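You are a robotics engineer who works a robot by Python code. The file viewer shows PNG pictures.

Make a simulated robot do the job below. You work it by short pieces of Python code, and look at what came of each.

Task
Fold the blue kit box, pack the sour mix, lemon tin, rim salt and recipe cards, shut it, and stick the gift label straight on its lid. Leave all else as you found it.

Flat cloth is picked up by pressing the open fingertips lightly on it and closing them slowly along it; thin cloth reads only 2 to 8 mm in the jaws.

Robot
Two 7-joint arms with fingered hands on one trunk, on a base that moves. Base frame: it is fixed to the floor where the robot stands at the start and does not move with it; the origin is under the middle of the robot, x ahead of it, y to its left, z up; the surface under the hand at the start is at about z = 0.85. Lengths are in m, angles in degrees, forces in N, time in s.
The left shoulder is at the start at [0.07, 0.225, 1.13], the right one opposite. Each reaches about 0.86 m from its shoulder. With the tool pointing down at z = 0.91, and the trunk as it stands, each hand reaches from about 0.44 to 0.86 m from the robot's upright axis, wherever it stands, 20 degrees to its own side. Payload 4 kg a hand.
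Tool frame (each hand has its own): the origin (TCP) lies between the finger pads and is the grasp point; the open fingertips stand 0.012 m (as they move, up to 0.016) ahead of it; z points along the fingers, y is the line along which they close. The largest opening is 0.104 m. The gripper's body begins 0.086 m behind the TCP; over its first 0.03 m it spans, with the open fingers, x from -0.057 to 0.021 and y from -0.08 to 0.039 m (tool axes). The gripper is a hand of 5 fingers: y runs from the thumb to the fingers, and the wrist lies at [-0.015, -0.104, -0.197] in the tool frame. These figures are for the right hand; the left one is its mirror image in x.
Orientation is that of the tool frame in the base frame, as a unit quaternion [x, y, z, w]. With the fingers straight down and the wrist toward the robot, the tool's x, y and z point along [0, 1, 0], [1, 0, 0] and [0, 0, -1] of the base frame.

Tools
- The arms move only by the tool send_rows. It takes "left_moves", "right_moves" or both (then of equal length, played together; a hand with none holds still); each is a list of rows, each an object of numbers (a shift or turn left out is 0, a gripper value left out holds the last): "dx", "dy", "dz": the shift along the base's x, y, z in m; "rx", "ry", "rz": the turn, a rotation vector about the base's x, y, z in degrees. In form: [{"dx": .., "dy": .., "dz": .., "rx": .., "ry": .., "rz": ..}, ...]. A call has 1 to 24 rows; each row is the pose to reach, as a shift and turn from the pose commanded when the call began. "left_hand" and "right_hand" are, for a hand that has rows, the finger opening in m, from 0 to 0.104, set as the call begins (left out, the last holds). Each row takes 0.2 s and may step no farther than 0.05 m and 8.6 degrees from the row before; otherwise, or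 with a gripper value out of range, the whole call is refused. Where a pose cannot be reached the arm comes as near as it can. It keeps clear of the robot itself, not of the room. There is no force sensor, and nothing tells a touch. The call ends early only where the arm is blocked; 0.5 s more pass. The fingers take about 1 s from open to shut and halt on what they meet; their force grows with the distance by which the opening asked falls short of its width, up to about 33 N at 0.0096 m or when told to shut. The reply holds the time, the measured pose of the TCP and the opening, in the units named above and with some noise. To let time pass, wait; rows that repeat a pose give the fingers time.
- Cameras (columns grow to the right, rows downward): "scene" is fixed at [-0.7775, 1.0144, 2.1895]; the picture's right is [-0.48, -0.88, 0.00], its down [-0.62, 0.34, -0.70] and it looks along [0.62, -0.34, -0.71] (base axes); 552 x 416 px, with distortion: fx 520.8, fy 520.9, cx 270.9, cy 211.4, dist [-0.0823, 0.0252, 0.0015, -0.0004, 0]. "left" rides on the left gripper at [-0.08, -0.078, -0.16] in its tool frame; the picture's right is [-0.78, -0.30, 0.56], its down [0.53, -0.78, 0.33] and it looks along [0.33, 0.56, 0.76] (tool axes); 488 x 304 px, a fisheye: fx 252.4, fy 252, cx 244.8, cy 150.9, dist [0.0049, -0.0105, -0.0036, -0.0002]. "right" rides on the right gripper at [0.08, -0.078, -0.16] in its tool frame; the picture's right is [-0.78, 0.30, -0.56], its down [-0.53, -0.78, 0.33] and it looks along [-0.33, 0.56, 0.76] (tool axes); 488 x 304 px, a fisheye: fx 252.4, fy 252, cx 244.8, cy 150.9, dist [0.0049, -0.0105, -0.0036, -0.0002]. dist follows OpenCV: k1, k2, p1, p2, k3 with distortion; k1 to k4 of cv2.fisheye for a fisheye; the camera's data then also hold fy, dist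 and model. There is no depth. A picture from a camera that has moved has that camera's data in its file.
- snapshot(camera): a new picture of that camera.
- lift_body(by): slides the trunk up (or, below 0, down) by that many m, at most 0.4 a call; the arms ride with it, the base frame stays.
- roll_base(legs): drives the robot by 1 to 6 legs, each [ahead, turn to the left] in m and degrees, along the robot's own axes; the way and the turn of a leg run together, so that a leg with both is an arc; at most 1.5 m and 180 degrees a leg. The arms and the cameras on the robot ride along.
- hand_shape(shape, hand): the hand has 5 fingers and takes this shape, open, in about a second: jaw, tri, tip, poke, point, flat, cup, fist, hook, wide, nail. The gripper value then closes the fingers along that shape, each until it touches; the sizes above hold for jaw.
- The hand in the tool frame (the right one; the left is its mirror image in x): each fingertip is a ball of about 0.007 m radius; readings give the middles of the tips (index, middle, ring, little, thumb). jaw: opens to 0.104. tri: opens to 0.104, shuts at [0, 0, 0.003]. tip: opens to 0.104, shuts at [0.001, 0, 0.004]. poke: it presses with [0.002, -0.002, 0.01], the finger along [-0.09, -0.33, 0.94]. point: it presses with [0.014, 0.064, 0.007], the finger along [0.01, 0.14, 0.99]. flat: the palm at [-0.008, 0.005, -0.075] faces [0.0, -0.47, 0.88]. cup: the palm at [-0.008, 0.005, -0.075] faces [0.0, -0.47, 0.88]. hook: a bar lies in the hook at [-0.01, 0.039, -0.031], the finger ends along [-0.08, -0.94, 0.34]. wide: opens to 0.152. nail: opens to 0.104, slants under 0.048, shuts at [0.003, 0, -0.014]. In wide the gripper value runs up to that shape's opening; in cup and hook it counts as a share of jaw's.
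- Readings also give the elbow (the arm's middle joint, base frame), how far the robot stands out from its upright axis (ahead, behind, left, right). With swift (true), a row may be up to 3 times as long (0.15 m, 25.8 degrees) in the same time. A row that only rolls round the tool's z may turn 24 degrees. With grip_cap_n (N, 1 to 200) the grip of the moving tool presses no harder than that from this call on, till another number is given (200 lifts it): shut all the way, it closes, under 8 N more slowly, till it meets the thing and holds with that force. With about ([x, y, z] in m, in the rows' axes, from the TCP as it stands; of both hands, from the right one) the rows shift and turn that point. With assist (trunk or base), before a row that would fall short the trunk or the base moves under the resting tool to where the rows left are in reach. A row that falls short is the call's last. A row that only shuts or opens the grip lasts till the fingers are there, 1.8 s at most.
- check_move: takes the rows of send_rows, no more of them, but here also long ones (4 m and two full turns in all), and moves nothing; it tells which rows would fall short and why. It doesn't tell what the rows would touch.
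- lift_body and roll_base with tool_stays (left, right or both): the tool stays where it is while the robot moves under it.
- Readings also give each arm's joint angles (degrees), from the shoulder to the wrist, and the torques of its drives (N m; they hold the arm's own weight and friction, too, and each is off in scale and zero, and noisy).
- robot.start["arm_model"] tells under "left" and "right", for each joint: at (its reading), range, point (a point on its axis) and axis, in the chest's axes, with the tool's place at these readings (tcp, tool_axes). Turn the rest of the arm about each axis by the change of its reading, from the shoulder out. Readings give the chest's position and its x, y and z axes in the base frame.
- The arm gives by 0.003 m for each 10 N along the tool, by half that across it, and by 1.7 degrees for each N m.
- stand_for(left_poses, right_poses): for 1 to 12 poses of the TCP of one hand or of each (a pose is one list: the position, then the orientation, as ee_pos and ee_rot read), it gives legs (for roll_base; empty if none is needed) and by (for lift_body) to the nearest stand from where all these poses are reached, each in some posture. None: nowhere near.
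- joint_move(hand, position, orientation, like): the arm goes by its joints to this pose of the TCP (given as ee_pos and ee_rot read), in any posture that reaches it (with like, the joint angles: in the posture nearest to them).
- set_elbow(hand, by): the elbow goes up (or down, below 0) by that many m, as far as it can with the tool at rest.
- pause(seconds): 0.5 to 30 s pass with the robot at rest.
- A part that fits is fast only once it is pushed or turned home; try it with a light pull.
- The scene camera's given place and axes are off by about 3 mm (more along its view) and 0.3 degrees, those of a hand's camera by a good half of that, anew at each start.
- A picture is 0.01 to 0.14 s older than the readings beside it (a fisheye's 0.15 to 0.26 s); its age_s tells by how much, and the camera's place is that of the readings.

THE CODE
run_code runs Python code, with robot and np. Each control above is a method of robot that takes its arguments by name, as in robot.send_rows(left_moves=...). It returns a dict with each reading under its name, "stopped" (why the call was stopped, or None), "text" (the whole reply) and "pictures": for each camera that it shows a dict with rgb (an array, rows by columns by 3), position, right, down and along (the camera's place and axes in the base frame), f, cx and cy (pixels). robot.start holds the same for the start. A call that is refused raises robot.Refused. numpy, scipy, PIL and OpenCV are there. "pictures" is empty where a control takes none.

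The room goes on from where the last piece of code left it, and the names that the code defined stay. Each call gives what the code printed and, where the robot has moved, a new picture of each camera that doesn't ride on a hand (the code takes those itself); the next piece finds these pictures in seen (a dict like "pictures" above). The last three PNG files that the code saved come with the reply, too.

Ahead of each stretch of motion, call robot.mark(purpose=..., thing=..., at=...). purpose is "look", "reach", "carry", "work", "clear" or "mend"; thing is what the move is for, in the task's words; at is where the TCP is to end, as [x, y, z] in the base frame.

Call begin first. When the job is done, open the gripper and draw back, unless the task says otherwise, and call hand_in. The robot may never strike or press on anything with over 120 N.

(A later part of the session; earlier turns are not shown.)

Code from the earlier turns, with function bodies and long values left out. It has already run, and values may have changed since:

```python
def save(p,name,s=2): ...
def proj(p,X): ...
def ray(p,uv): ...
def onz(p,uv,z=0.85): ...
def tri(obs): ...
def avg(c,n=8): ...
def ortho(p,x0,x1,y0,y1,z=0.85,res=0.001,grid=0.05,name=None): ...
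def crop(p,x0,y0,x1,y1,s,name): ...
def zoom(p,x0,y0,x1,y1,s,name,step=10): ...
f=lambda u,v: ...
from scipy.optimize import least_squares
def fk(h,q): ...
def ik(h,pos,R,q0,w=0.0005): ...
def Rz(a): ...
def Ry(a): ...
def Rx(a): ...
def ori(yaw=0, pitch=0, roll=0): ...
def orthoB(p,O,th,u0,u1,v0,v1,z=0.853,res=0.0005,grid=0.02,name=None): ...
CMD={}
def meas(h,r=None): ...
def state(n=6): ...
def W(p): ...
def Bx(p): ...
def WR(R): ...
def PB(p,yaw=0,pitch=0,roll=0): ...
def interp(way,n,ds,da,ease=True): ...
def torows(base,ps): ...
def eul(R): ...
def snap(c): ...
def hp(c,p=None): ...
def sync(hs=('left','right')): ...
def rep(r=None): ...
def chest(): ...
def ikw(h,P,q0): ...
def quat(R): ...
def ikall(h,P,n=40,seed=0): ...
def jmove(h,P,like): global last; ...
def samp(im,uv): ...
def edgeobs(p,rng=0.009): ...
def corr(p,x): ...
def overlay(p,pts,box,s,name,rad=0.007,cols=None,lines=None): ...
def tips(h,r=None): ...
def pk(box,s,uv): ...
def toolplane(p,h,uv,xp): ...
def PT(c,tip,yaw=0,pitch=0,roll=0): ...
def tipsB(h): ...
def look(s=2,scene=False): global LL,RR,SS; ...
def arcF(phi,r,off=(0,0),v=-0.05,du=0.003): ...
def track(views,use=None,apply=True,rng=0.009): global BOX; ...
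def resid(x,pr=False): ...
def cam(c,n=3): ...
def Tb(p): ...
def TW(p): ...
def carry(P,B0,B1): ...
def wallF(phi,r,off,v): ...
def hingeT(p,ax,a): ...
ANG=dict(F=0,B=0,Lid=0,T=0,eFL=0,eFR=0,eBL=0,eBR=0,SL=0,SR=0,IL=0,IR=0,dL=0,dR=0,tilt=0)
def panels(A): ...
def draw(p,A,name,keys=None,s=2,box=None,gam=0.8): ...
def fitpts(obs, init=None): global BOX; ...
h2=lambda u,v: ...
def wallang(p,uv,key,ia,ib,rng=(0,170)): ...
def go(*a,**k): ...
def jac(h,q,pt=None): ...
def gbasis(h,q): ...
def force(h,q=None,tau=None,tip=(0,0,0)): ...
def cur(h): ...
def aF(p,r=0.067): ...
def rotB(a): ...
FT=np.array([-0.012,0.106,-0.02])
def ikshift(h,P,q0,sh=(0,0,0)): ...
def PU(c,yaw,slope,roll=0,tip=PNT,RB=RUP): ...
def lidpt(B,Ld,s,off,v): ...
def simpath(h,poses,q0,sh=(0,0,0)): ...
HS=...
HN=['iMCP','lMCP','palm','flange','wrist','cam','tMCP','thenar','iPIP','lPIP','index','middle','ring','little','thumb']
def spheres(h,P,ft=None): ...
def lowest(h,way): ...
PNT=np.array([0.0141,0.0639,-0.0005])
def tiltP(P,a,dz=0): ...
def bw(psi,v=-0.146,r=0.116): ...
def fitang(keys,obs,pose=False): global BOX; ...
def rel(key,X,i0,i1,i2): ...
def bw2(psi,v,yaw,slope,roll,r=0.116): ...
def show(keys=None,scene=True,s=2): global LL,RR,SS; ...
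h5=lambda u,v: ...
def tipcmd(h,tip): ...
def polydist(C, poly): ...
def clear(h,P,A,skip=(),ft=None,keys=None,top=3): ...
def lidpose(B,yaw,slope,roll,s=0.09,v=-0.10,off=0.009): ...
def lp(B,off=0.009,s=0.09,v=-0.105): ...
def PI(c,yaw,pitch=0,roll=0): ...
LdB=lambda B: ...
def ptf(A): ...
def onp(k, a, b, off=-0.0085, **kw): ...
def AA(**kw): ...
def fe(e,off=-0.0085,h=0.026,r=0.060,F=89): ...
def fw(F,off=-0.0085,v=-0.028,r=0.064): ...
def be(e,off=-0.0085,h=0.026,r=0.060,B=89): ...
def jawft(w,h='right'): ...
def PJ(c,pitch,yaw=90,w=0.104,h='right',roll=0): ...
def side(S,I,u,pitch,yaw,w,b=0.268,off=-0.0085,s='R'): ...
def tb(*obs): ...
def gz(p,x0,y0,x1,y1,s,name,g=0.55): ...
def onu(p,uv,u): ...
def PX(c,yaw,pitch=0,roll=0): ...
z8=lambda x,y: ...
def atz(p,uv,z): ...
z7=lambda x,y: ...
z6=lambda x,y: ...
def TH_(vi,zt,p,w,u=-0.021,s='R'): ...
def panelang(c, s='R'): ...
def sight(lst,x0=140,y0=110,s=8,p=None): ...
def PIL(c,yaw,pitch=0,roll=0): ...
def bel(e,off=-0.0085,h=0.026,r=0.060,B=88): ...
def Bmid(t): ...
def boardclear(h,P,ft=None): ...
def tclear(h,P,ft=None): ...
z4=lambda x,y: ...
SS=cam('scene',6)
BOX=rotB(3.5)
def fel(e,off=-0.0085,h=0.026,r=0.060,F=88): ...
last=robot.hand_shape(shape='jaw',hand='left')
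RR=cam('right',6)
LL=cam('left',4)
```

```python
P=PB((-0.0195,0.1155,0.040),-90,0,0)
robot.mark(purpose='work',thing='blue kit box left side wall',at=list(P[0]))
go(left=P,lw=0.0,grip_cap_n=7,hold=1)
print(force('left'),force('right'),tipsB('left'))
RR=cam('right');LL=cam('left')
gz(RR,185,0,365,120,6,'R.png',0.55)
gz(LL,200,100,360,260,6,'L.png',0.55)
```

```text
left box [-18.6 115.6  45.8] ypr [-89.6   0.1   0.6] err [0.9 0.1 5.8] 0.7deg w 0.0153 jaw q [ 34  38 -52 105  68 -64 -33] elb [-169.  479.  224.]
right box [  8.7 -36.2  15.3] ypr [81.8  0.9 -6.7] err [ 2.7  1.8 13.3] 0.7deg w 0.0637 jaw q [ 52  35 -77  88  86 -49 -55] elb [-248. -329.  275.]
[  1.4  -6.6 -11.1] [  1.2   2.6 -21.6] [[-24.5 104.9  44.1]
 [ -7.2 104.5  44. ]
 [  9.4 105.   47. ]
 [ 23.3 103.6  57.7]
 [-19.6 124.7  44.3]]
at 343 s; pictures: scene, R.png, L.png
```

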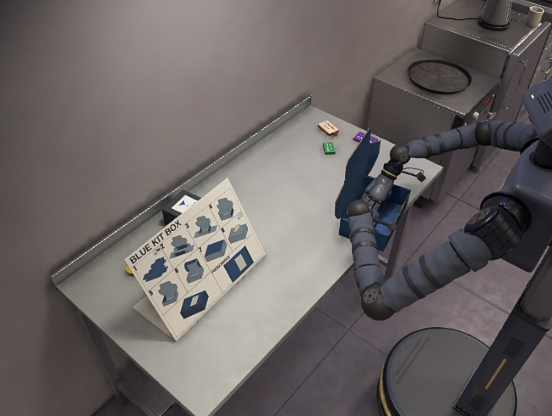

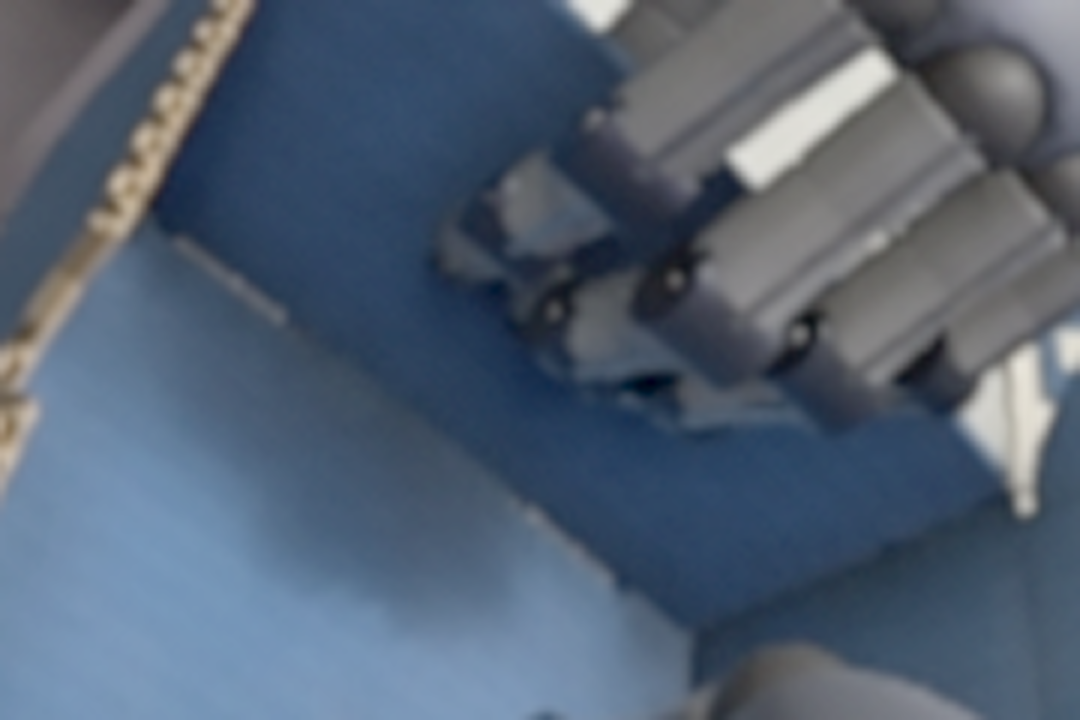

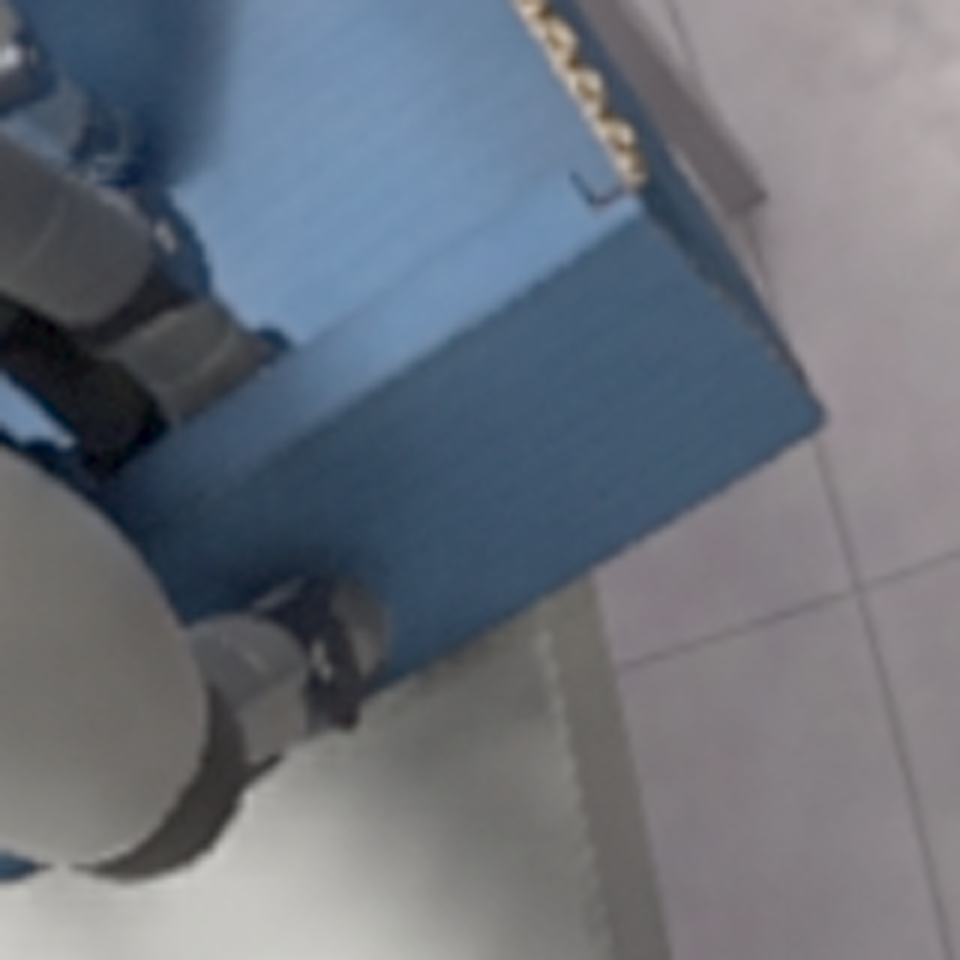

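```python
B0=dict(BOX)
B1={'O':TW(np.array([0.16,0.005,0.0])),'th':20.9};B1['O'][2]=0.85
print(B1)
PL0=PB((-0.0195,0.1150,0.045),-90,0,0);PR0=PB((0.008,-0.037,0.0115),82,1,-6)
PL1=carry(PL0,B0,B1);PR1=carry(PR0,B0,B1)
go(left=[PL0,PL1],right=[PR0,PR1],check=True)
def hh(PLx,PRx,ftl=None,ftr=None):
    Cl,rl=spheres('left',PLx,ftl);Cr,rr=spheres('right',PRx,ftr)
    D=np.linalg.norm(Cl[:,None]-Cr[None],axis=2)-rl[:,None]-rr[None];i,j=np.unravel_index(D.argmin(),D.shape)
    return round(D.min()*1000),HN[i],HN[j]
print(HN,HS)
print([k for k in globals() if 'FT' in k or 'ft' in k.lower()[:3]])
print(PNT)
```

```text
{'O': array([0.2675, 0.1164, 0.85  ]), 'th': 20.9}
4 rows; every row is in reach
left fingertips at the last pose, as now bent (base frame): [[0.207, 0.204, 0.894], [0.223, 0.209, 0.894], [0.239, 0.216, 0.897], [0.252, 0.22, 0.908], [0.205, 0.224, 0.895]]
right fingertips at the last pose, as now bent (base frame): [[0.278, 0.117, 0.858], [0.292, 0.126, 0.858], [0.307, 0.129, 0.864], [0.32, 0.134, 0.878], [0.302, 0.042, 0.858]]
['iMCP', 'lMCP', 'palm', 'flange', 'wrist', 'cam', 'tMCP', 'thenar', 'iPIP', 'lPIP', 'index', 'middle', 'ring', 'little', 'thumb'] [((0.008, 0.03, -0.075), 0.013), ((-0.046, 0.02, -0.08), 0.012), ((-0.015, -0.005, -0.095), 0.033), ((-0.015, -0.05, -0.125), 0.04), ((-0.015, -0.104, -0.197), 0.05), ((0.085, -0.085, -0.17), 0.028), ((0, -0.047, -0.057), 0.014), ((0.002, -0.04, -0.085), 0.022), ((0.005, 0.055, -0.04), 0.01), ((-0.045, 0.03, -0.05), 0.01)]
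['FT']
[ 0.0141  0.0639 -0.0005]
at 343 s; pictures: scene
```

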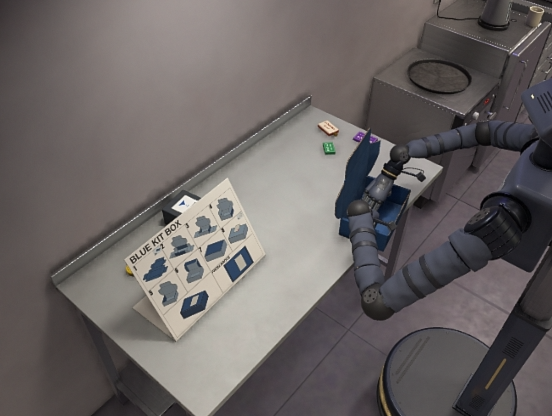

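```python
robot.mark(purpose='carry',thing='blue kit box',at=list(PL1[0]))
go(left=PL0,right=PR0,lw=0.0,grip_cap_n=15,quiet=True)
go(left=PL1,right=PR1,ds=0.018,da=3,quiet=True)
BOX=dict(B1);rep()
print(force('left'),force('right'),tipsB('left'))
show()
```

```text
left box [-17.5 113.4  46.2] ypr [-89.8   0.2   0. ] err [ 2.  -1.6  1.2] 0.2deg w 0.0107 jaw q [ 50  23 -52  66  82 -73 -65] elb [-277.  357.  252.]
right box [  8.4 -36.5  15.4] ypr [81.9  0.9 -5.8] err [0.4 0.5 3.9] 0.3deg w 0.0626 jaw q [ 57  24 -74  65  90 -50 -57] elb [-253. -323.  277.]
[ 0.5 -2.8 -1.2] [ 2.3  0.9 -6.9] [[-22.4 103.9  43.5]
 [ -6.6 100.4  43.3]
 [ 10.1 101.9  47.8]
 [ 24.4 101.3  57.8]
 [-18.4 122.1  44.5]]
at 346 s; pictures: scene, L.png, R.png, S.png
```

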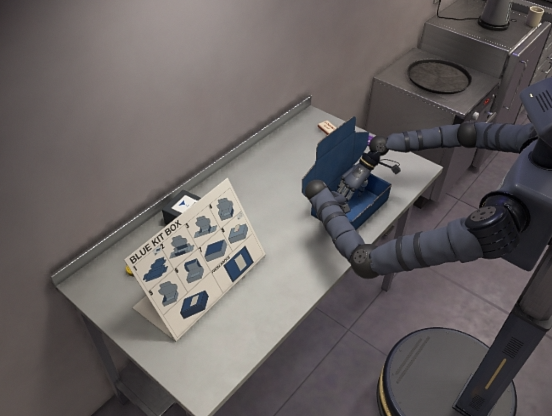

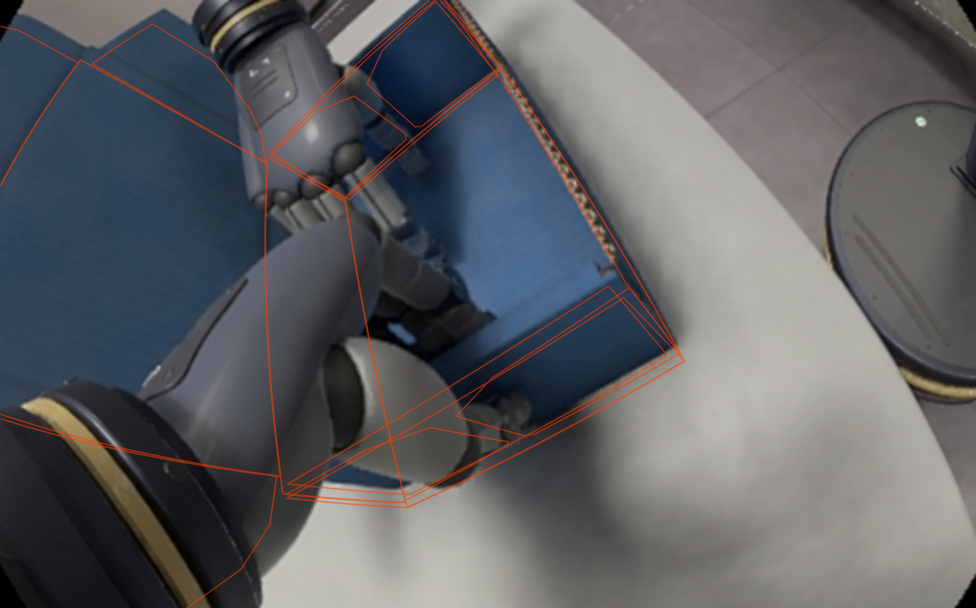

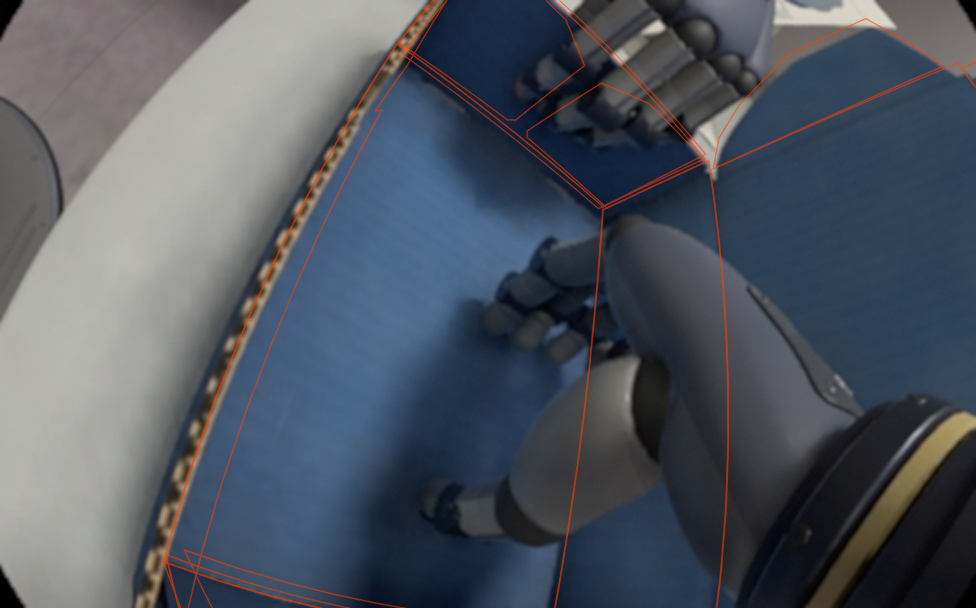

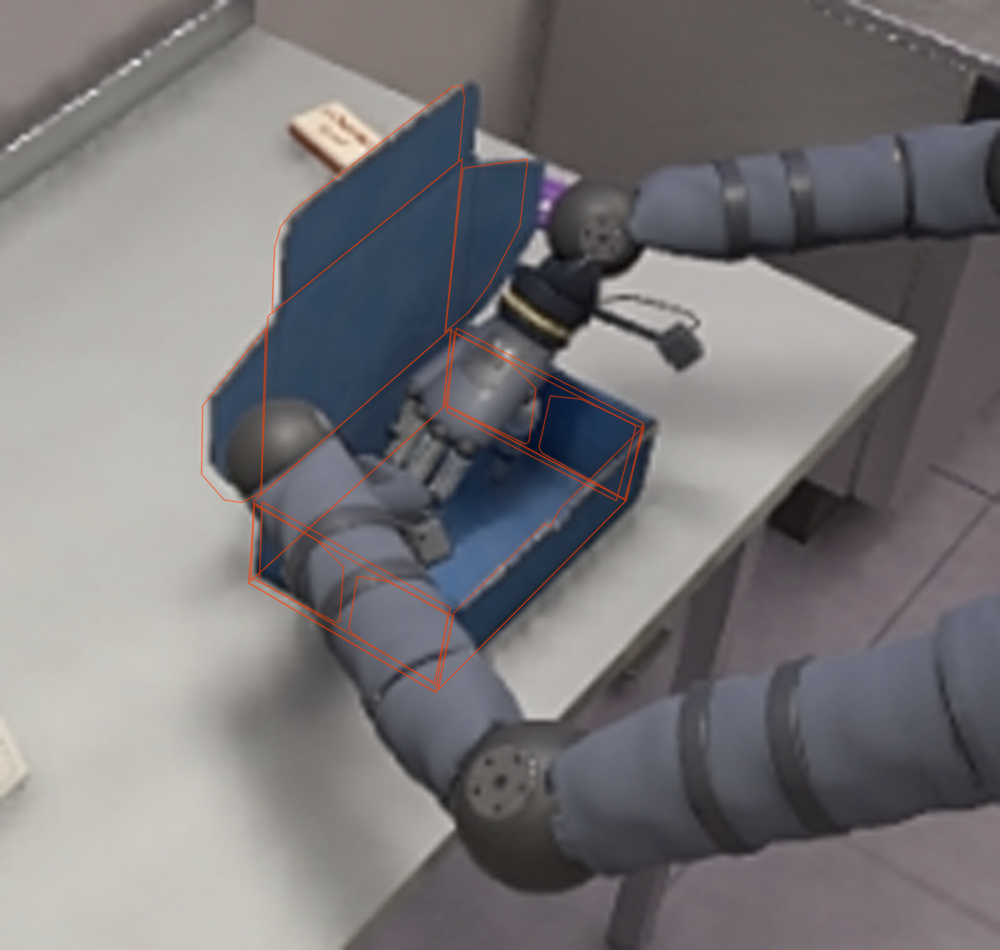

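```python
gz(RR,185,0,365,120,6,'R.png',0.55)
zoom(LL,180,100,360,260,6,'L.png')
zoom(SS,295,110,405,245,8,'S.png')
```

```text
at 346 s; pictures: R.png, L.png, S.png
```

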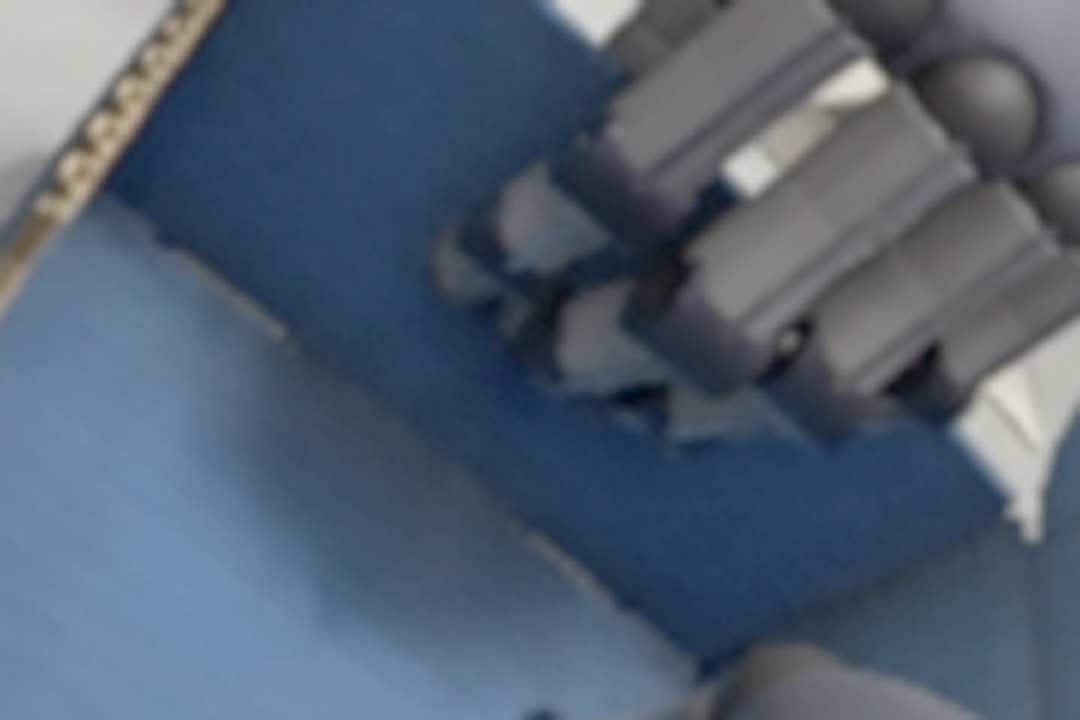

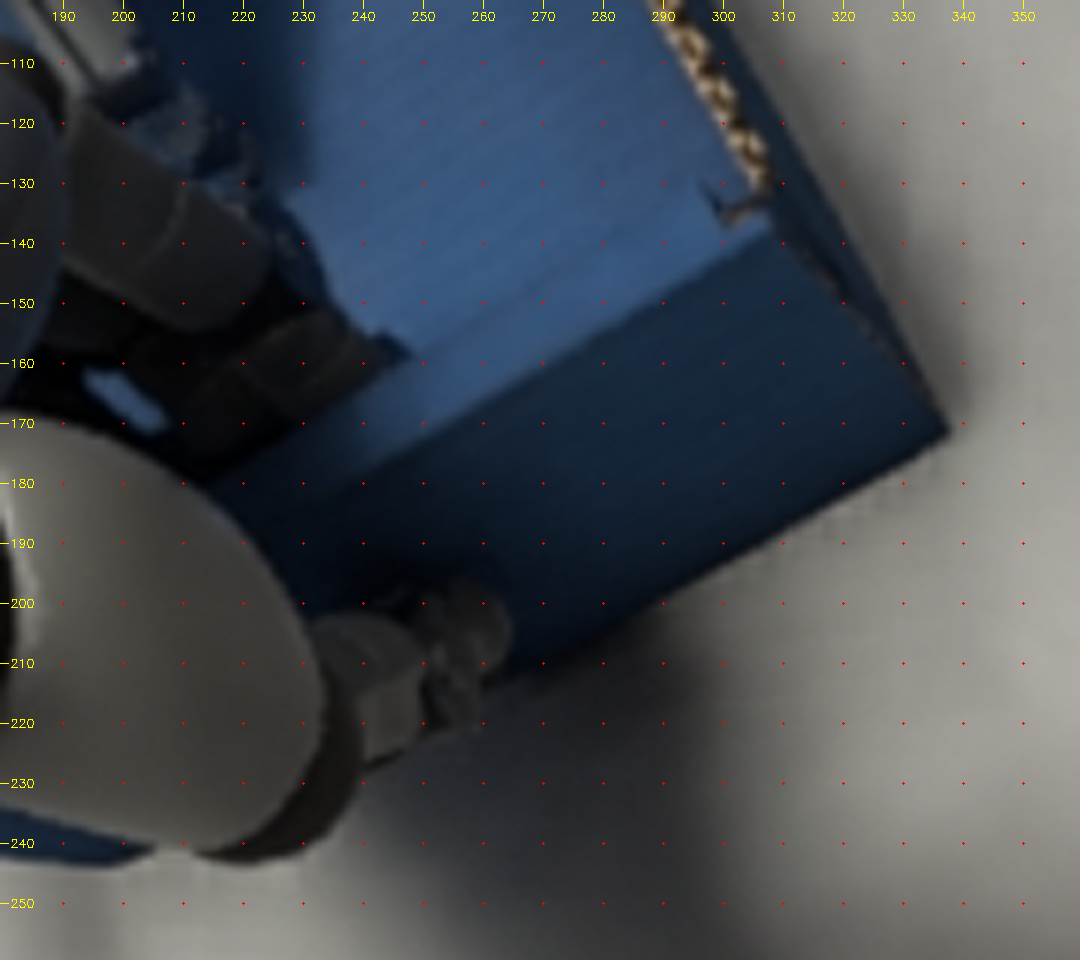

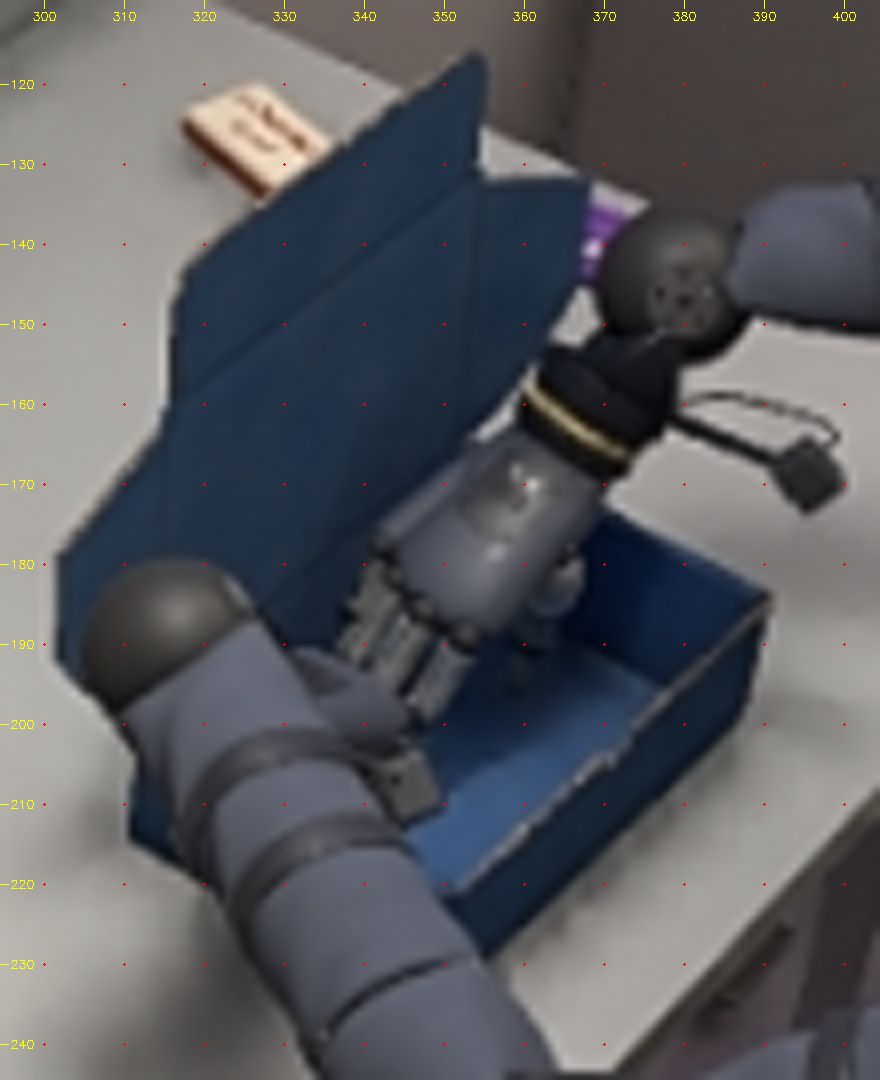

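```python
def fitbox(obs):
    global BOX
    B0=dict(BOX)
    def rs(x):
        global BOX
        BOX={'O':B0['O']+[x[0]/1000,x[1]/1000,0],'th':B0['th']+x[2]}
        out=[]
        for p,uv,b in obs:
            X=W(np.array(b)/1000.);d=np.linalg.norm(X-p['position'])
            out.append((proj(p,X)[0]-uv)*d/p['f']*1000)
        return np.concatenate(out)
    s=least_squares(rs,[0.01,0.01,0.01]);rs(s.x);print(s.x.round(1),'res mm',s.fun.round(1),Tb(BOX['O']).round(4),BOX['th'])
print(atz(LL,(338,171.5),0.0),atz(LL,(199,243.5),0.0),atz(LL,(308,137.5),0.080),atz(LL,(296.5,130),0.080),atz(LL,(300,137),0.080))
print(atz(SS,(310.5,214.3),0),atz(SS,(387.3,199),0),atz(SS,(390.5,183.8),0.08))
fitbox([(LL,(338,171.5),(-82,126.7,0)),(LL,(199,243.5),(82,126.7,0)),(SS,(310.5,214.3),(82,126.7,0)),(SS,(387.3,199),(-82.5,-126,0)),(SS,(390.5,183.8),(-84,-126,80))])
print(atz(LL,(308,137.5),0.080),atz(LL,(296.5,130),0.080),atz(LL,(300,137),0.080),atz(LL,(249,159),0.080),atz(LL,(249,173),0.080))
print(tipsB('left'));print(FT.keys() if isinstance(FT,dict) else FT)
```

```text
[-82.  116.8   0. ] [ 84.  112.8   0. ] [-82.8 118.8  80. ] [-79. 110.  80.] [-78.8 115.5  80. ]
[ 83.  114.4   0. ] [ -86.9 -134.9    0. ] [ -88.2 -130.8   80. ]
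[  2.3 -10.5  -1.2] res mm [-0.5  1.4  1.   1.1  0.  -0.1 -0.2 -0.   2.2 -2.1] [ 0.1584 -0.0056  0.    ] 19.682565454318322
[-83.9 127.7  80. ] [-79.9 119.   80. ] [-79.9 124.5  80. ] [-44.  118.2  80. ] [-40.8 127.1  80. ]
[[-23.2 114.1  43.5]
 [ -7.4 110.9  43.3]
 [  9.3 112.8  47.8]
 [ 23.6 112.5  57.8]
 [-19.6 132.4  44.5]]
[-0.012  0.106 -0.02 ]
at 346 s; pictures: none, as the robot has not moved
```

```python
FTP=[[0.0141,0.0639,-0.0005],[-0.008,0.0,-0.035],[-0.025,-0.002,-0.04],[-0.04,-0.005,-0.05],[0.0,-0.005,-0.03]]
for yaw in (-10,0,10,22,35,50):
    for pit in (0,10):
        P=PI((-0.058,0.120,0.075),yaw,pit,0)
        print(yaw,pit,hh(CMD['left'],P,None,FTP),ikw('right',P,last['right_joint angles']),clear('right',P,ANG,('index',),FTP,top=2))
```

```text
-10 0 (21, 'iMCP', 'iPIP') (array([  39.7429,   -1.7953,  -69.6167,   93.7297,    0.0843, -103.3301,   79.0813]), np.float64(3.730098477241645e-06), np.float64(0.0012390121472407322)) [(25, 'iPIP', 'IL'), (26, 'iPIP', 'SL')]
-10 10 (28, 'iMCP', 'iPIP') (array([ 32.3363,  -2.7876, -70.1861,  93.9606, -17.1988, -99.855 ,  77.0602]), np.float64(1.831183370089379e-06), np.float64(0.001380796940431139)) [(22, 'iPIP', 'F'), (22, 'iPIP', 'IL')]
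0 0 (19, 'iMCP', 'iPIP') (array([ 41.2511,   3.8394, -70.9023,  98.5546,   5.0225, -97.4548,  72.9886]), np.float64(2.7329586194263163e-05), np.float64(0.0037055877045375626)) [(25, 'iPIP', 'IL'), (27, 'iPIP', 'F')]
0 10 (26, 'iMCP', 'iPIP') (array([ 27.3722,   1.2074, -64.9031,  99.9168, -17.7539, -91.5764,  64.91  ]), np.float64(1.8842947351749409e-06), np.float64(0.0014268884454331757)) [(23, 'iPIP', 'F'), (23, 'iPIP', 'IL')]
10 0 (17, 'iMCP', 'iPIP') (array([ 45.177 ,   9.8533, -74.0368, 101.9262,  12.2001, -90.0577,  68.519 ]), np.float64(2.365125452548275e-05), np.float64(0.0031155759980271403)) [(25, 'iPIP', 'IL'), (28, 'iPIP', 'F')]
10 10 (23, 'iMCP', 'iPIP') (array([ 27.019 ,   6.5715, -63.0525, 104.1873, -11.7796, -84.162 ,  56.8102]), np.float64(1.1626032859350315e-05), np.float64(0.0017519058566940972)) [(23, 'iPIP', 'F'), (24, 'iPIP', 'IL')]
22 0 (15, 'iMCP', 'iPIP') (array([ 37.4539,  11.8468, -63.4216, 103.914 ,  12.4553, -83.525 ,  48.0167]), np.float64(4.308162122577967e-06), np.float64(0.001272068374955135)) [(26, 'iPIP', 'IL'), (28, 'iPIP', 'SL')]
22 10 (20, 'iMCP', 'iPIP') (array([ 30.8505,  14.1914, -64.1572, 106.9002,  -0.5216, -74.9236,  50.1494]), np.float64(2.398990846396389e-05), np.float64(0.0027814690577931066)) [(24, 'iPIP', 'F'), (25, 'iPIP', 'IL')]
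35 0 (12, 'iMCP', 'iPIP') (array([ 39.3904,  16.5465, -62.1778, 103.4252,  22.9091, -74.9616,  34.5754]), np.float64(1.3029277504904494e-05), np.float64(0.001837757693435156)) [(23, 'middle', 'F'), (24, 'thumb', 'F')]
35 10 (16, 'iMCP', 'iPIP') (array([ 30.073 ,  18.2844, -58.7283, 106.7048,  11.6209, -64.8769,  33.3265]), np.float64(6.476529126076738e-06), np.float64(0.0014465194316169647)) [(15, 'ring', 'F'), (16, 'middle', 'F')]
50 0 (9, 'iMCP', 'iPIP') (array([ 45.4975,  21.3985, -65.1338,  99.4994,  38.8157, -64.7719,  18.6912]), np.float64(1.3454669955433585e-05), np.float64(0.0017892994479668416)) [(16, 'thumb', 'F'), (20, 'middle', 'F')]
50 10 (12, 'iMCP', 'iPIP') (array([ 34.3808,  22.7626, -57.7066, 102.4638,  31.2644, -55.3029,  13.6816]), np.float64(4.804463523655333e-06), np.float64(0.001355944943617777)) [(6, 'thumb', 'F'), (9, 'middle', 'F')]
at 346 s; pictures: none, as the robot has not moved
```

```python
P1=PB((-0.01,-0.035,0.10),72,0,-3);P2=PI((-0.060,0.105,0.112),22,0,0);P3=PI((-0.058,0.1195,0.093),22,0,0)
for P in interp([CMD['right'],P1,P2],12,0.045,8): print(hh(CMD['left'],P),clear('right',P,ANG,top=1))
r=go(right=[P1,P2,P3],check=True)
```

```text
(34, 'iPIP', 'iPIP') [(22, 'index', 'base')]
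(37, 'iPIP', 'iPIP') [(26, 'little', 'B')]
(52, 'iPIP', 'iPIP') [(32, 'little', 'Lid')]
(46, 'iPIP', 'index') [(40, 'little', 'Lid')]
(34, 'iPIP', 'index') [(28, 'thumb', 'F')]
(23, 'iPIP', 'index') [(16, 'thumb', 'F')]
(16, 'iPIP', 'index') [(13, 'thumb', 'F')]
(15, 'iPIP', 'middle') [(22, 'thumb', 'F')]
(15, 'iMCP', 'iPIP') [(27, 'index', 'F')]
(16, 'iMCP', 'iPIP') [(22, 'index', 'F')]
(20, 'iMCP', 'iPIP') [(19, 'index', 'F')]
(26, 'iMCP', 'iPIP') [(19, 'index', 'F')]
11 rows; every row is in reach
right fingertips at the last pose, as now bent (base frame): [[0.163, 0.175, 0.938], [0.175, 0.164, 0.938], [0.185, 0.152, 0.942], [0.197, 0.142, 0.954], [0.106, 0.119, 0.939]]
at 346 s; pictures: scene
```

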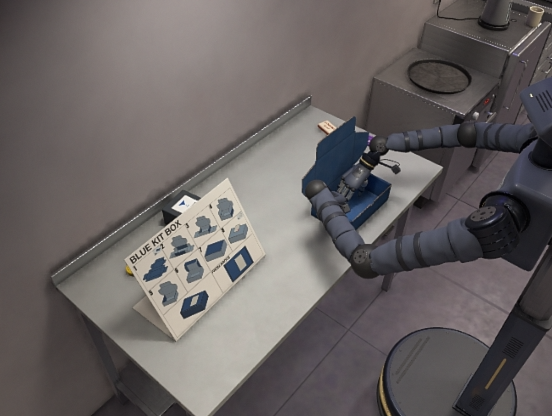

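```python
robot.mark(purpose='reach',thing='blue kit box left side wall',at=list(P3[0]))
P1=PB((-0.01,-0.04,0.105),72,0,-3);P2=PI((-0.066,0.100,0.115),22,0,0)
go(right=[P1,P2],quiet=True)
last=robot.hand_shape(shape='point',hand='right')
go(right=P3,ds=0.02)
FTP=last['right_fingertips'];print(FTP)
print(tipsB('right')[0],tipsB('left'),force('left'))
show()
```

```text
left box [-18.4 122.9  44.8] ypr [-88.5   0.3  -0. ] err [ 2.2 -2.3 -0.2] 0.4deg w 0.0113 jaw q [ 50  23 -52  67  82 -73 -65] elb [-284.  358.  251.]
right box [-110.    81.5   91.5] ypr [22.1 -0.   0.1] err [ 1.9 -1.  -1. ] 0.1deg w 0.096 point q [ 54  17 -79 106  24 -81  63] elb [-243. -278.  253.]
[[0.0147, 0.0631, -0.0015], [-0.0085, -0.0072, -0.0567], [-0.025, -0.0085, -0.063], [-0.0368, -0.0099, -0.0671], [0.0182, 0.0309, -0.0276]]
[-57.1 118.8  93. ] [[-23.2 111.7  42.1]
 [ -8.6 111.1  42.8]
 [  9.4 112.   45. ]
 [ 24.  112.4  56.6]
 [-20.  130.8  43.3]] [-0.3 -0.9 -2.3]
at 351 s; pictures: scene, L.png, R.png, S.png
```

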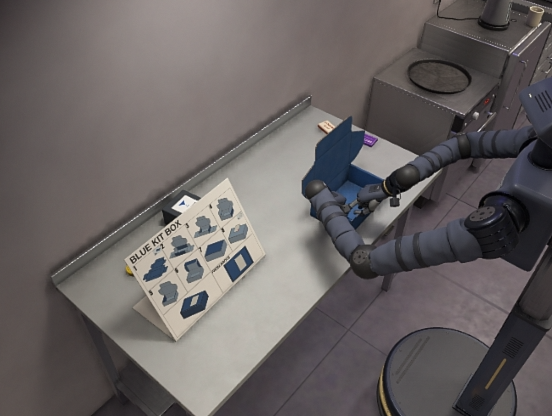

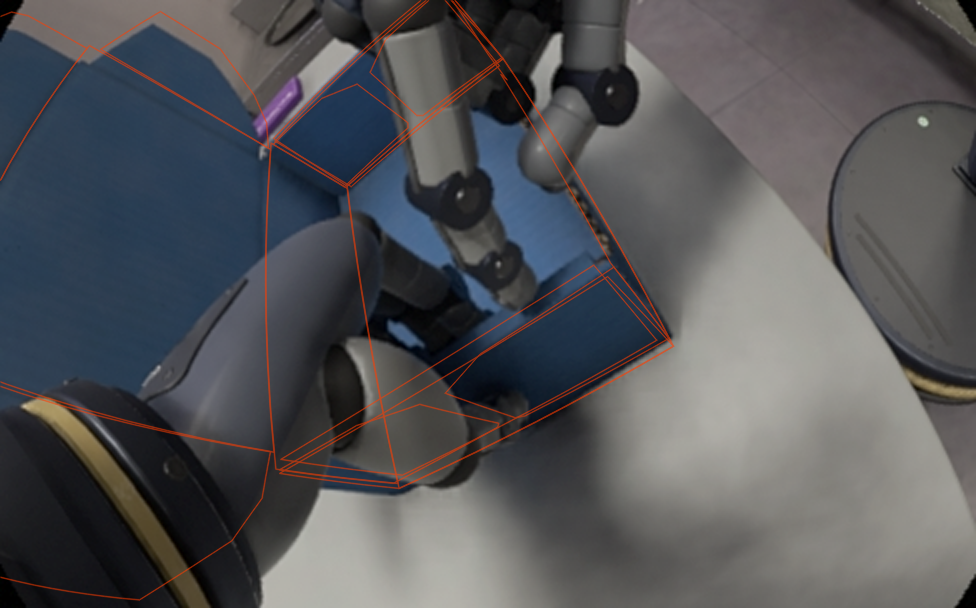

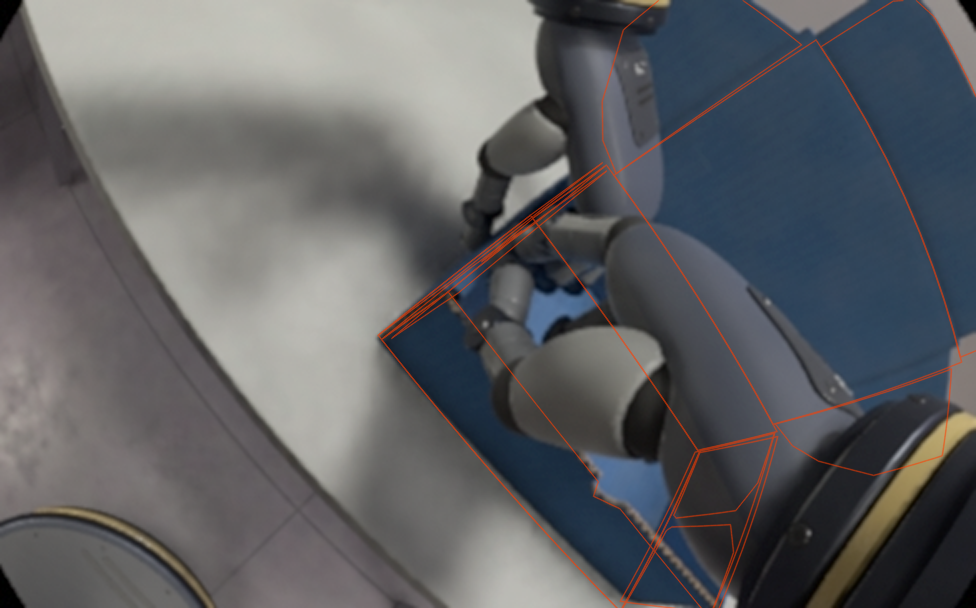

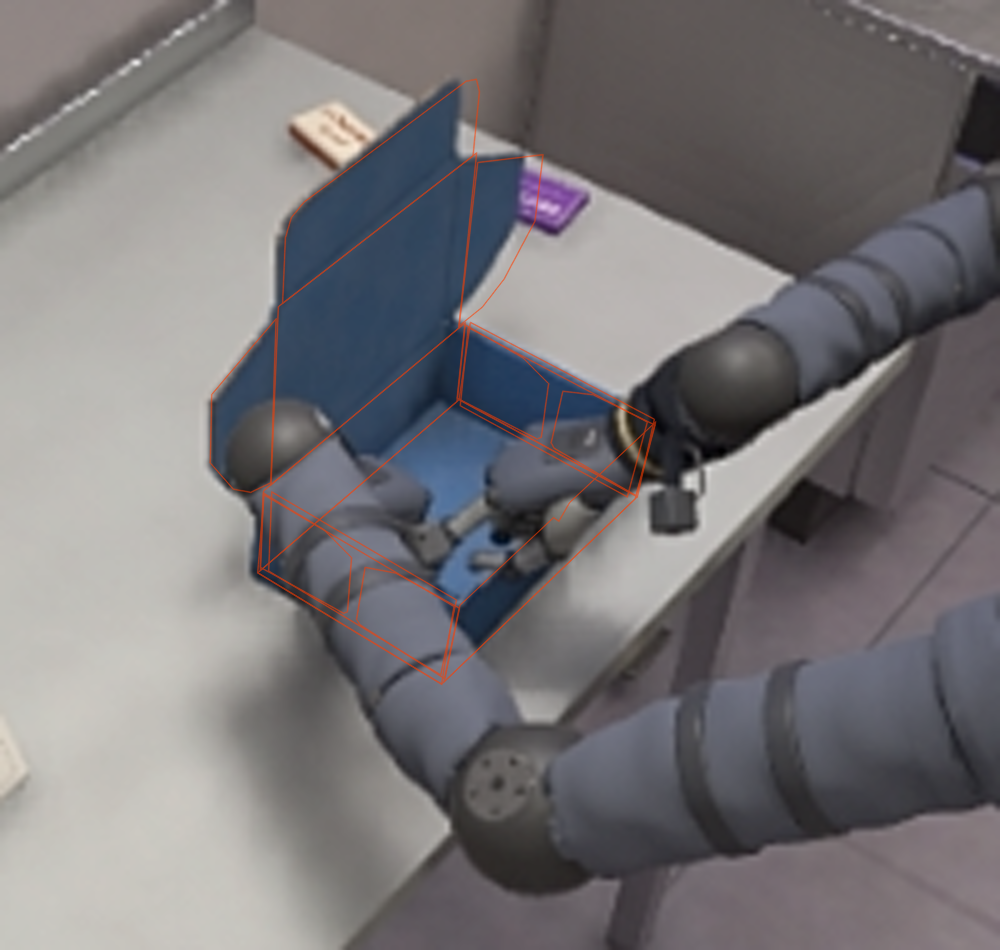

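```python
zoom(LL,180,100,360,260,6,'L.png');gz(LL,220,100,340,200,8,'L2.png',0.6)
t=tips('right')[0];print(proj(LL,t),proj(LL,t-[0,0,0.013]))
```

```text
[[254.463  141.8333]] [[265.4849 149.4463]]
at 351 s; pictures: L.png, L2.png
```

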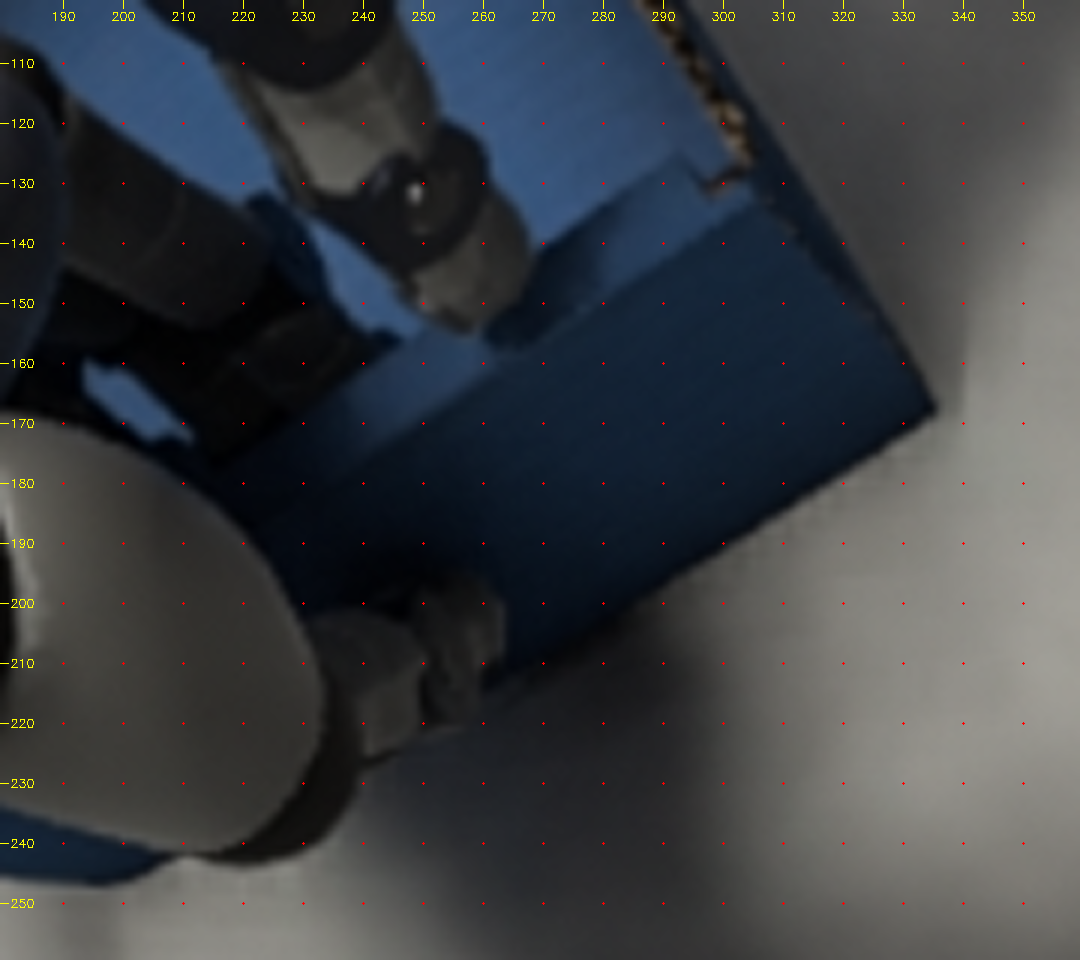

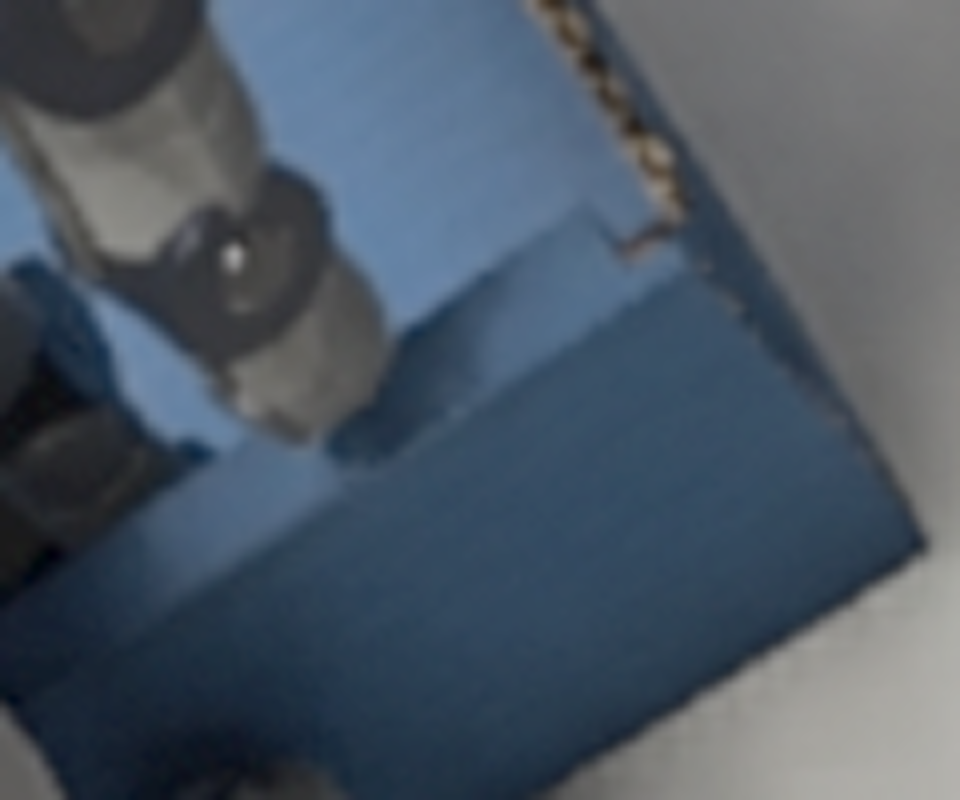

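```python
P4=PI((-0.058,0.1185,0.086),22,0,0);P5=PI((-0.058,0.1185,0.064),22,0,0)
robot.mark(purpose='work',thing='blue kit box left side wall',at=list(P5[0]))
go(left=[CMD['left']],right=[P4,P5],lw=0.0,ds=0.006,grip_cap_n=7,hold=1)
print(tipsB('right')[0],tipsB('left'),force('left'),force('right',tip=PNT))
LL=cam('left');RR=cam('right');SS=cam('scene')
gz(LL,220,100,340,200,8,'L2.png',0.6);gz(RR,180,80,330,200,7,'R.png',0.55);gz(SS,295,110,405,245,7,'S.png',0.7)
```

```text
left box [-20.3 124.7  46.5] ypr [-88.4   0.1   0.3] err [ 0.2 -0.5  1.5] 0.5deg w 0.0119 jaw q [ 50  23 -52  66  82 -73 -65] elb [-284.  358.  251.]
right box [-111.9   86.2   79.5] ypr [22.6  4.1  1.2] err [ 0.1  4.7 16. ] 4.3deg w 0.0 point q [ 51  18 -80 106  18 -76  65] elb [-257. -283.  243.]
[-56.4 125.6  85.8] [[-25.2 113.7  43.4]
 [-10.5 113.   44.5]
 [  7.5 113.9  46.8]
 [ 23.5 113.9  59.4]
 [-21.1 134.3  44.8]] [-3.6 -3.1  0.9] [  7.9   1.8 -24.3]
at 352 s; pictures: scene, L2.png, R.png, S.png
```

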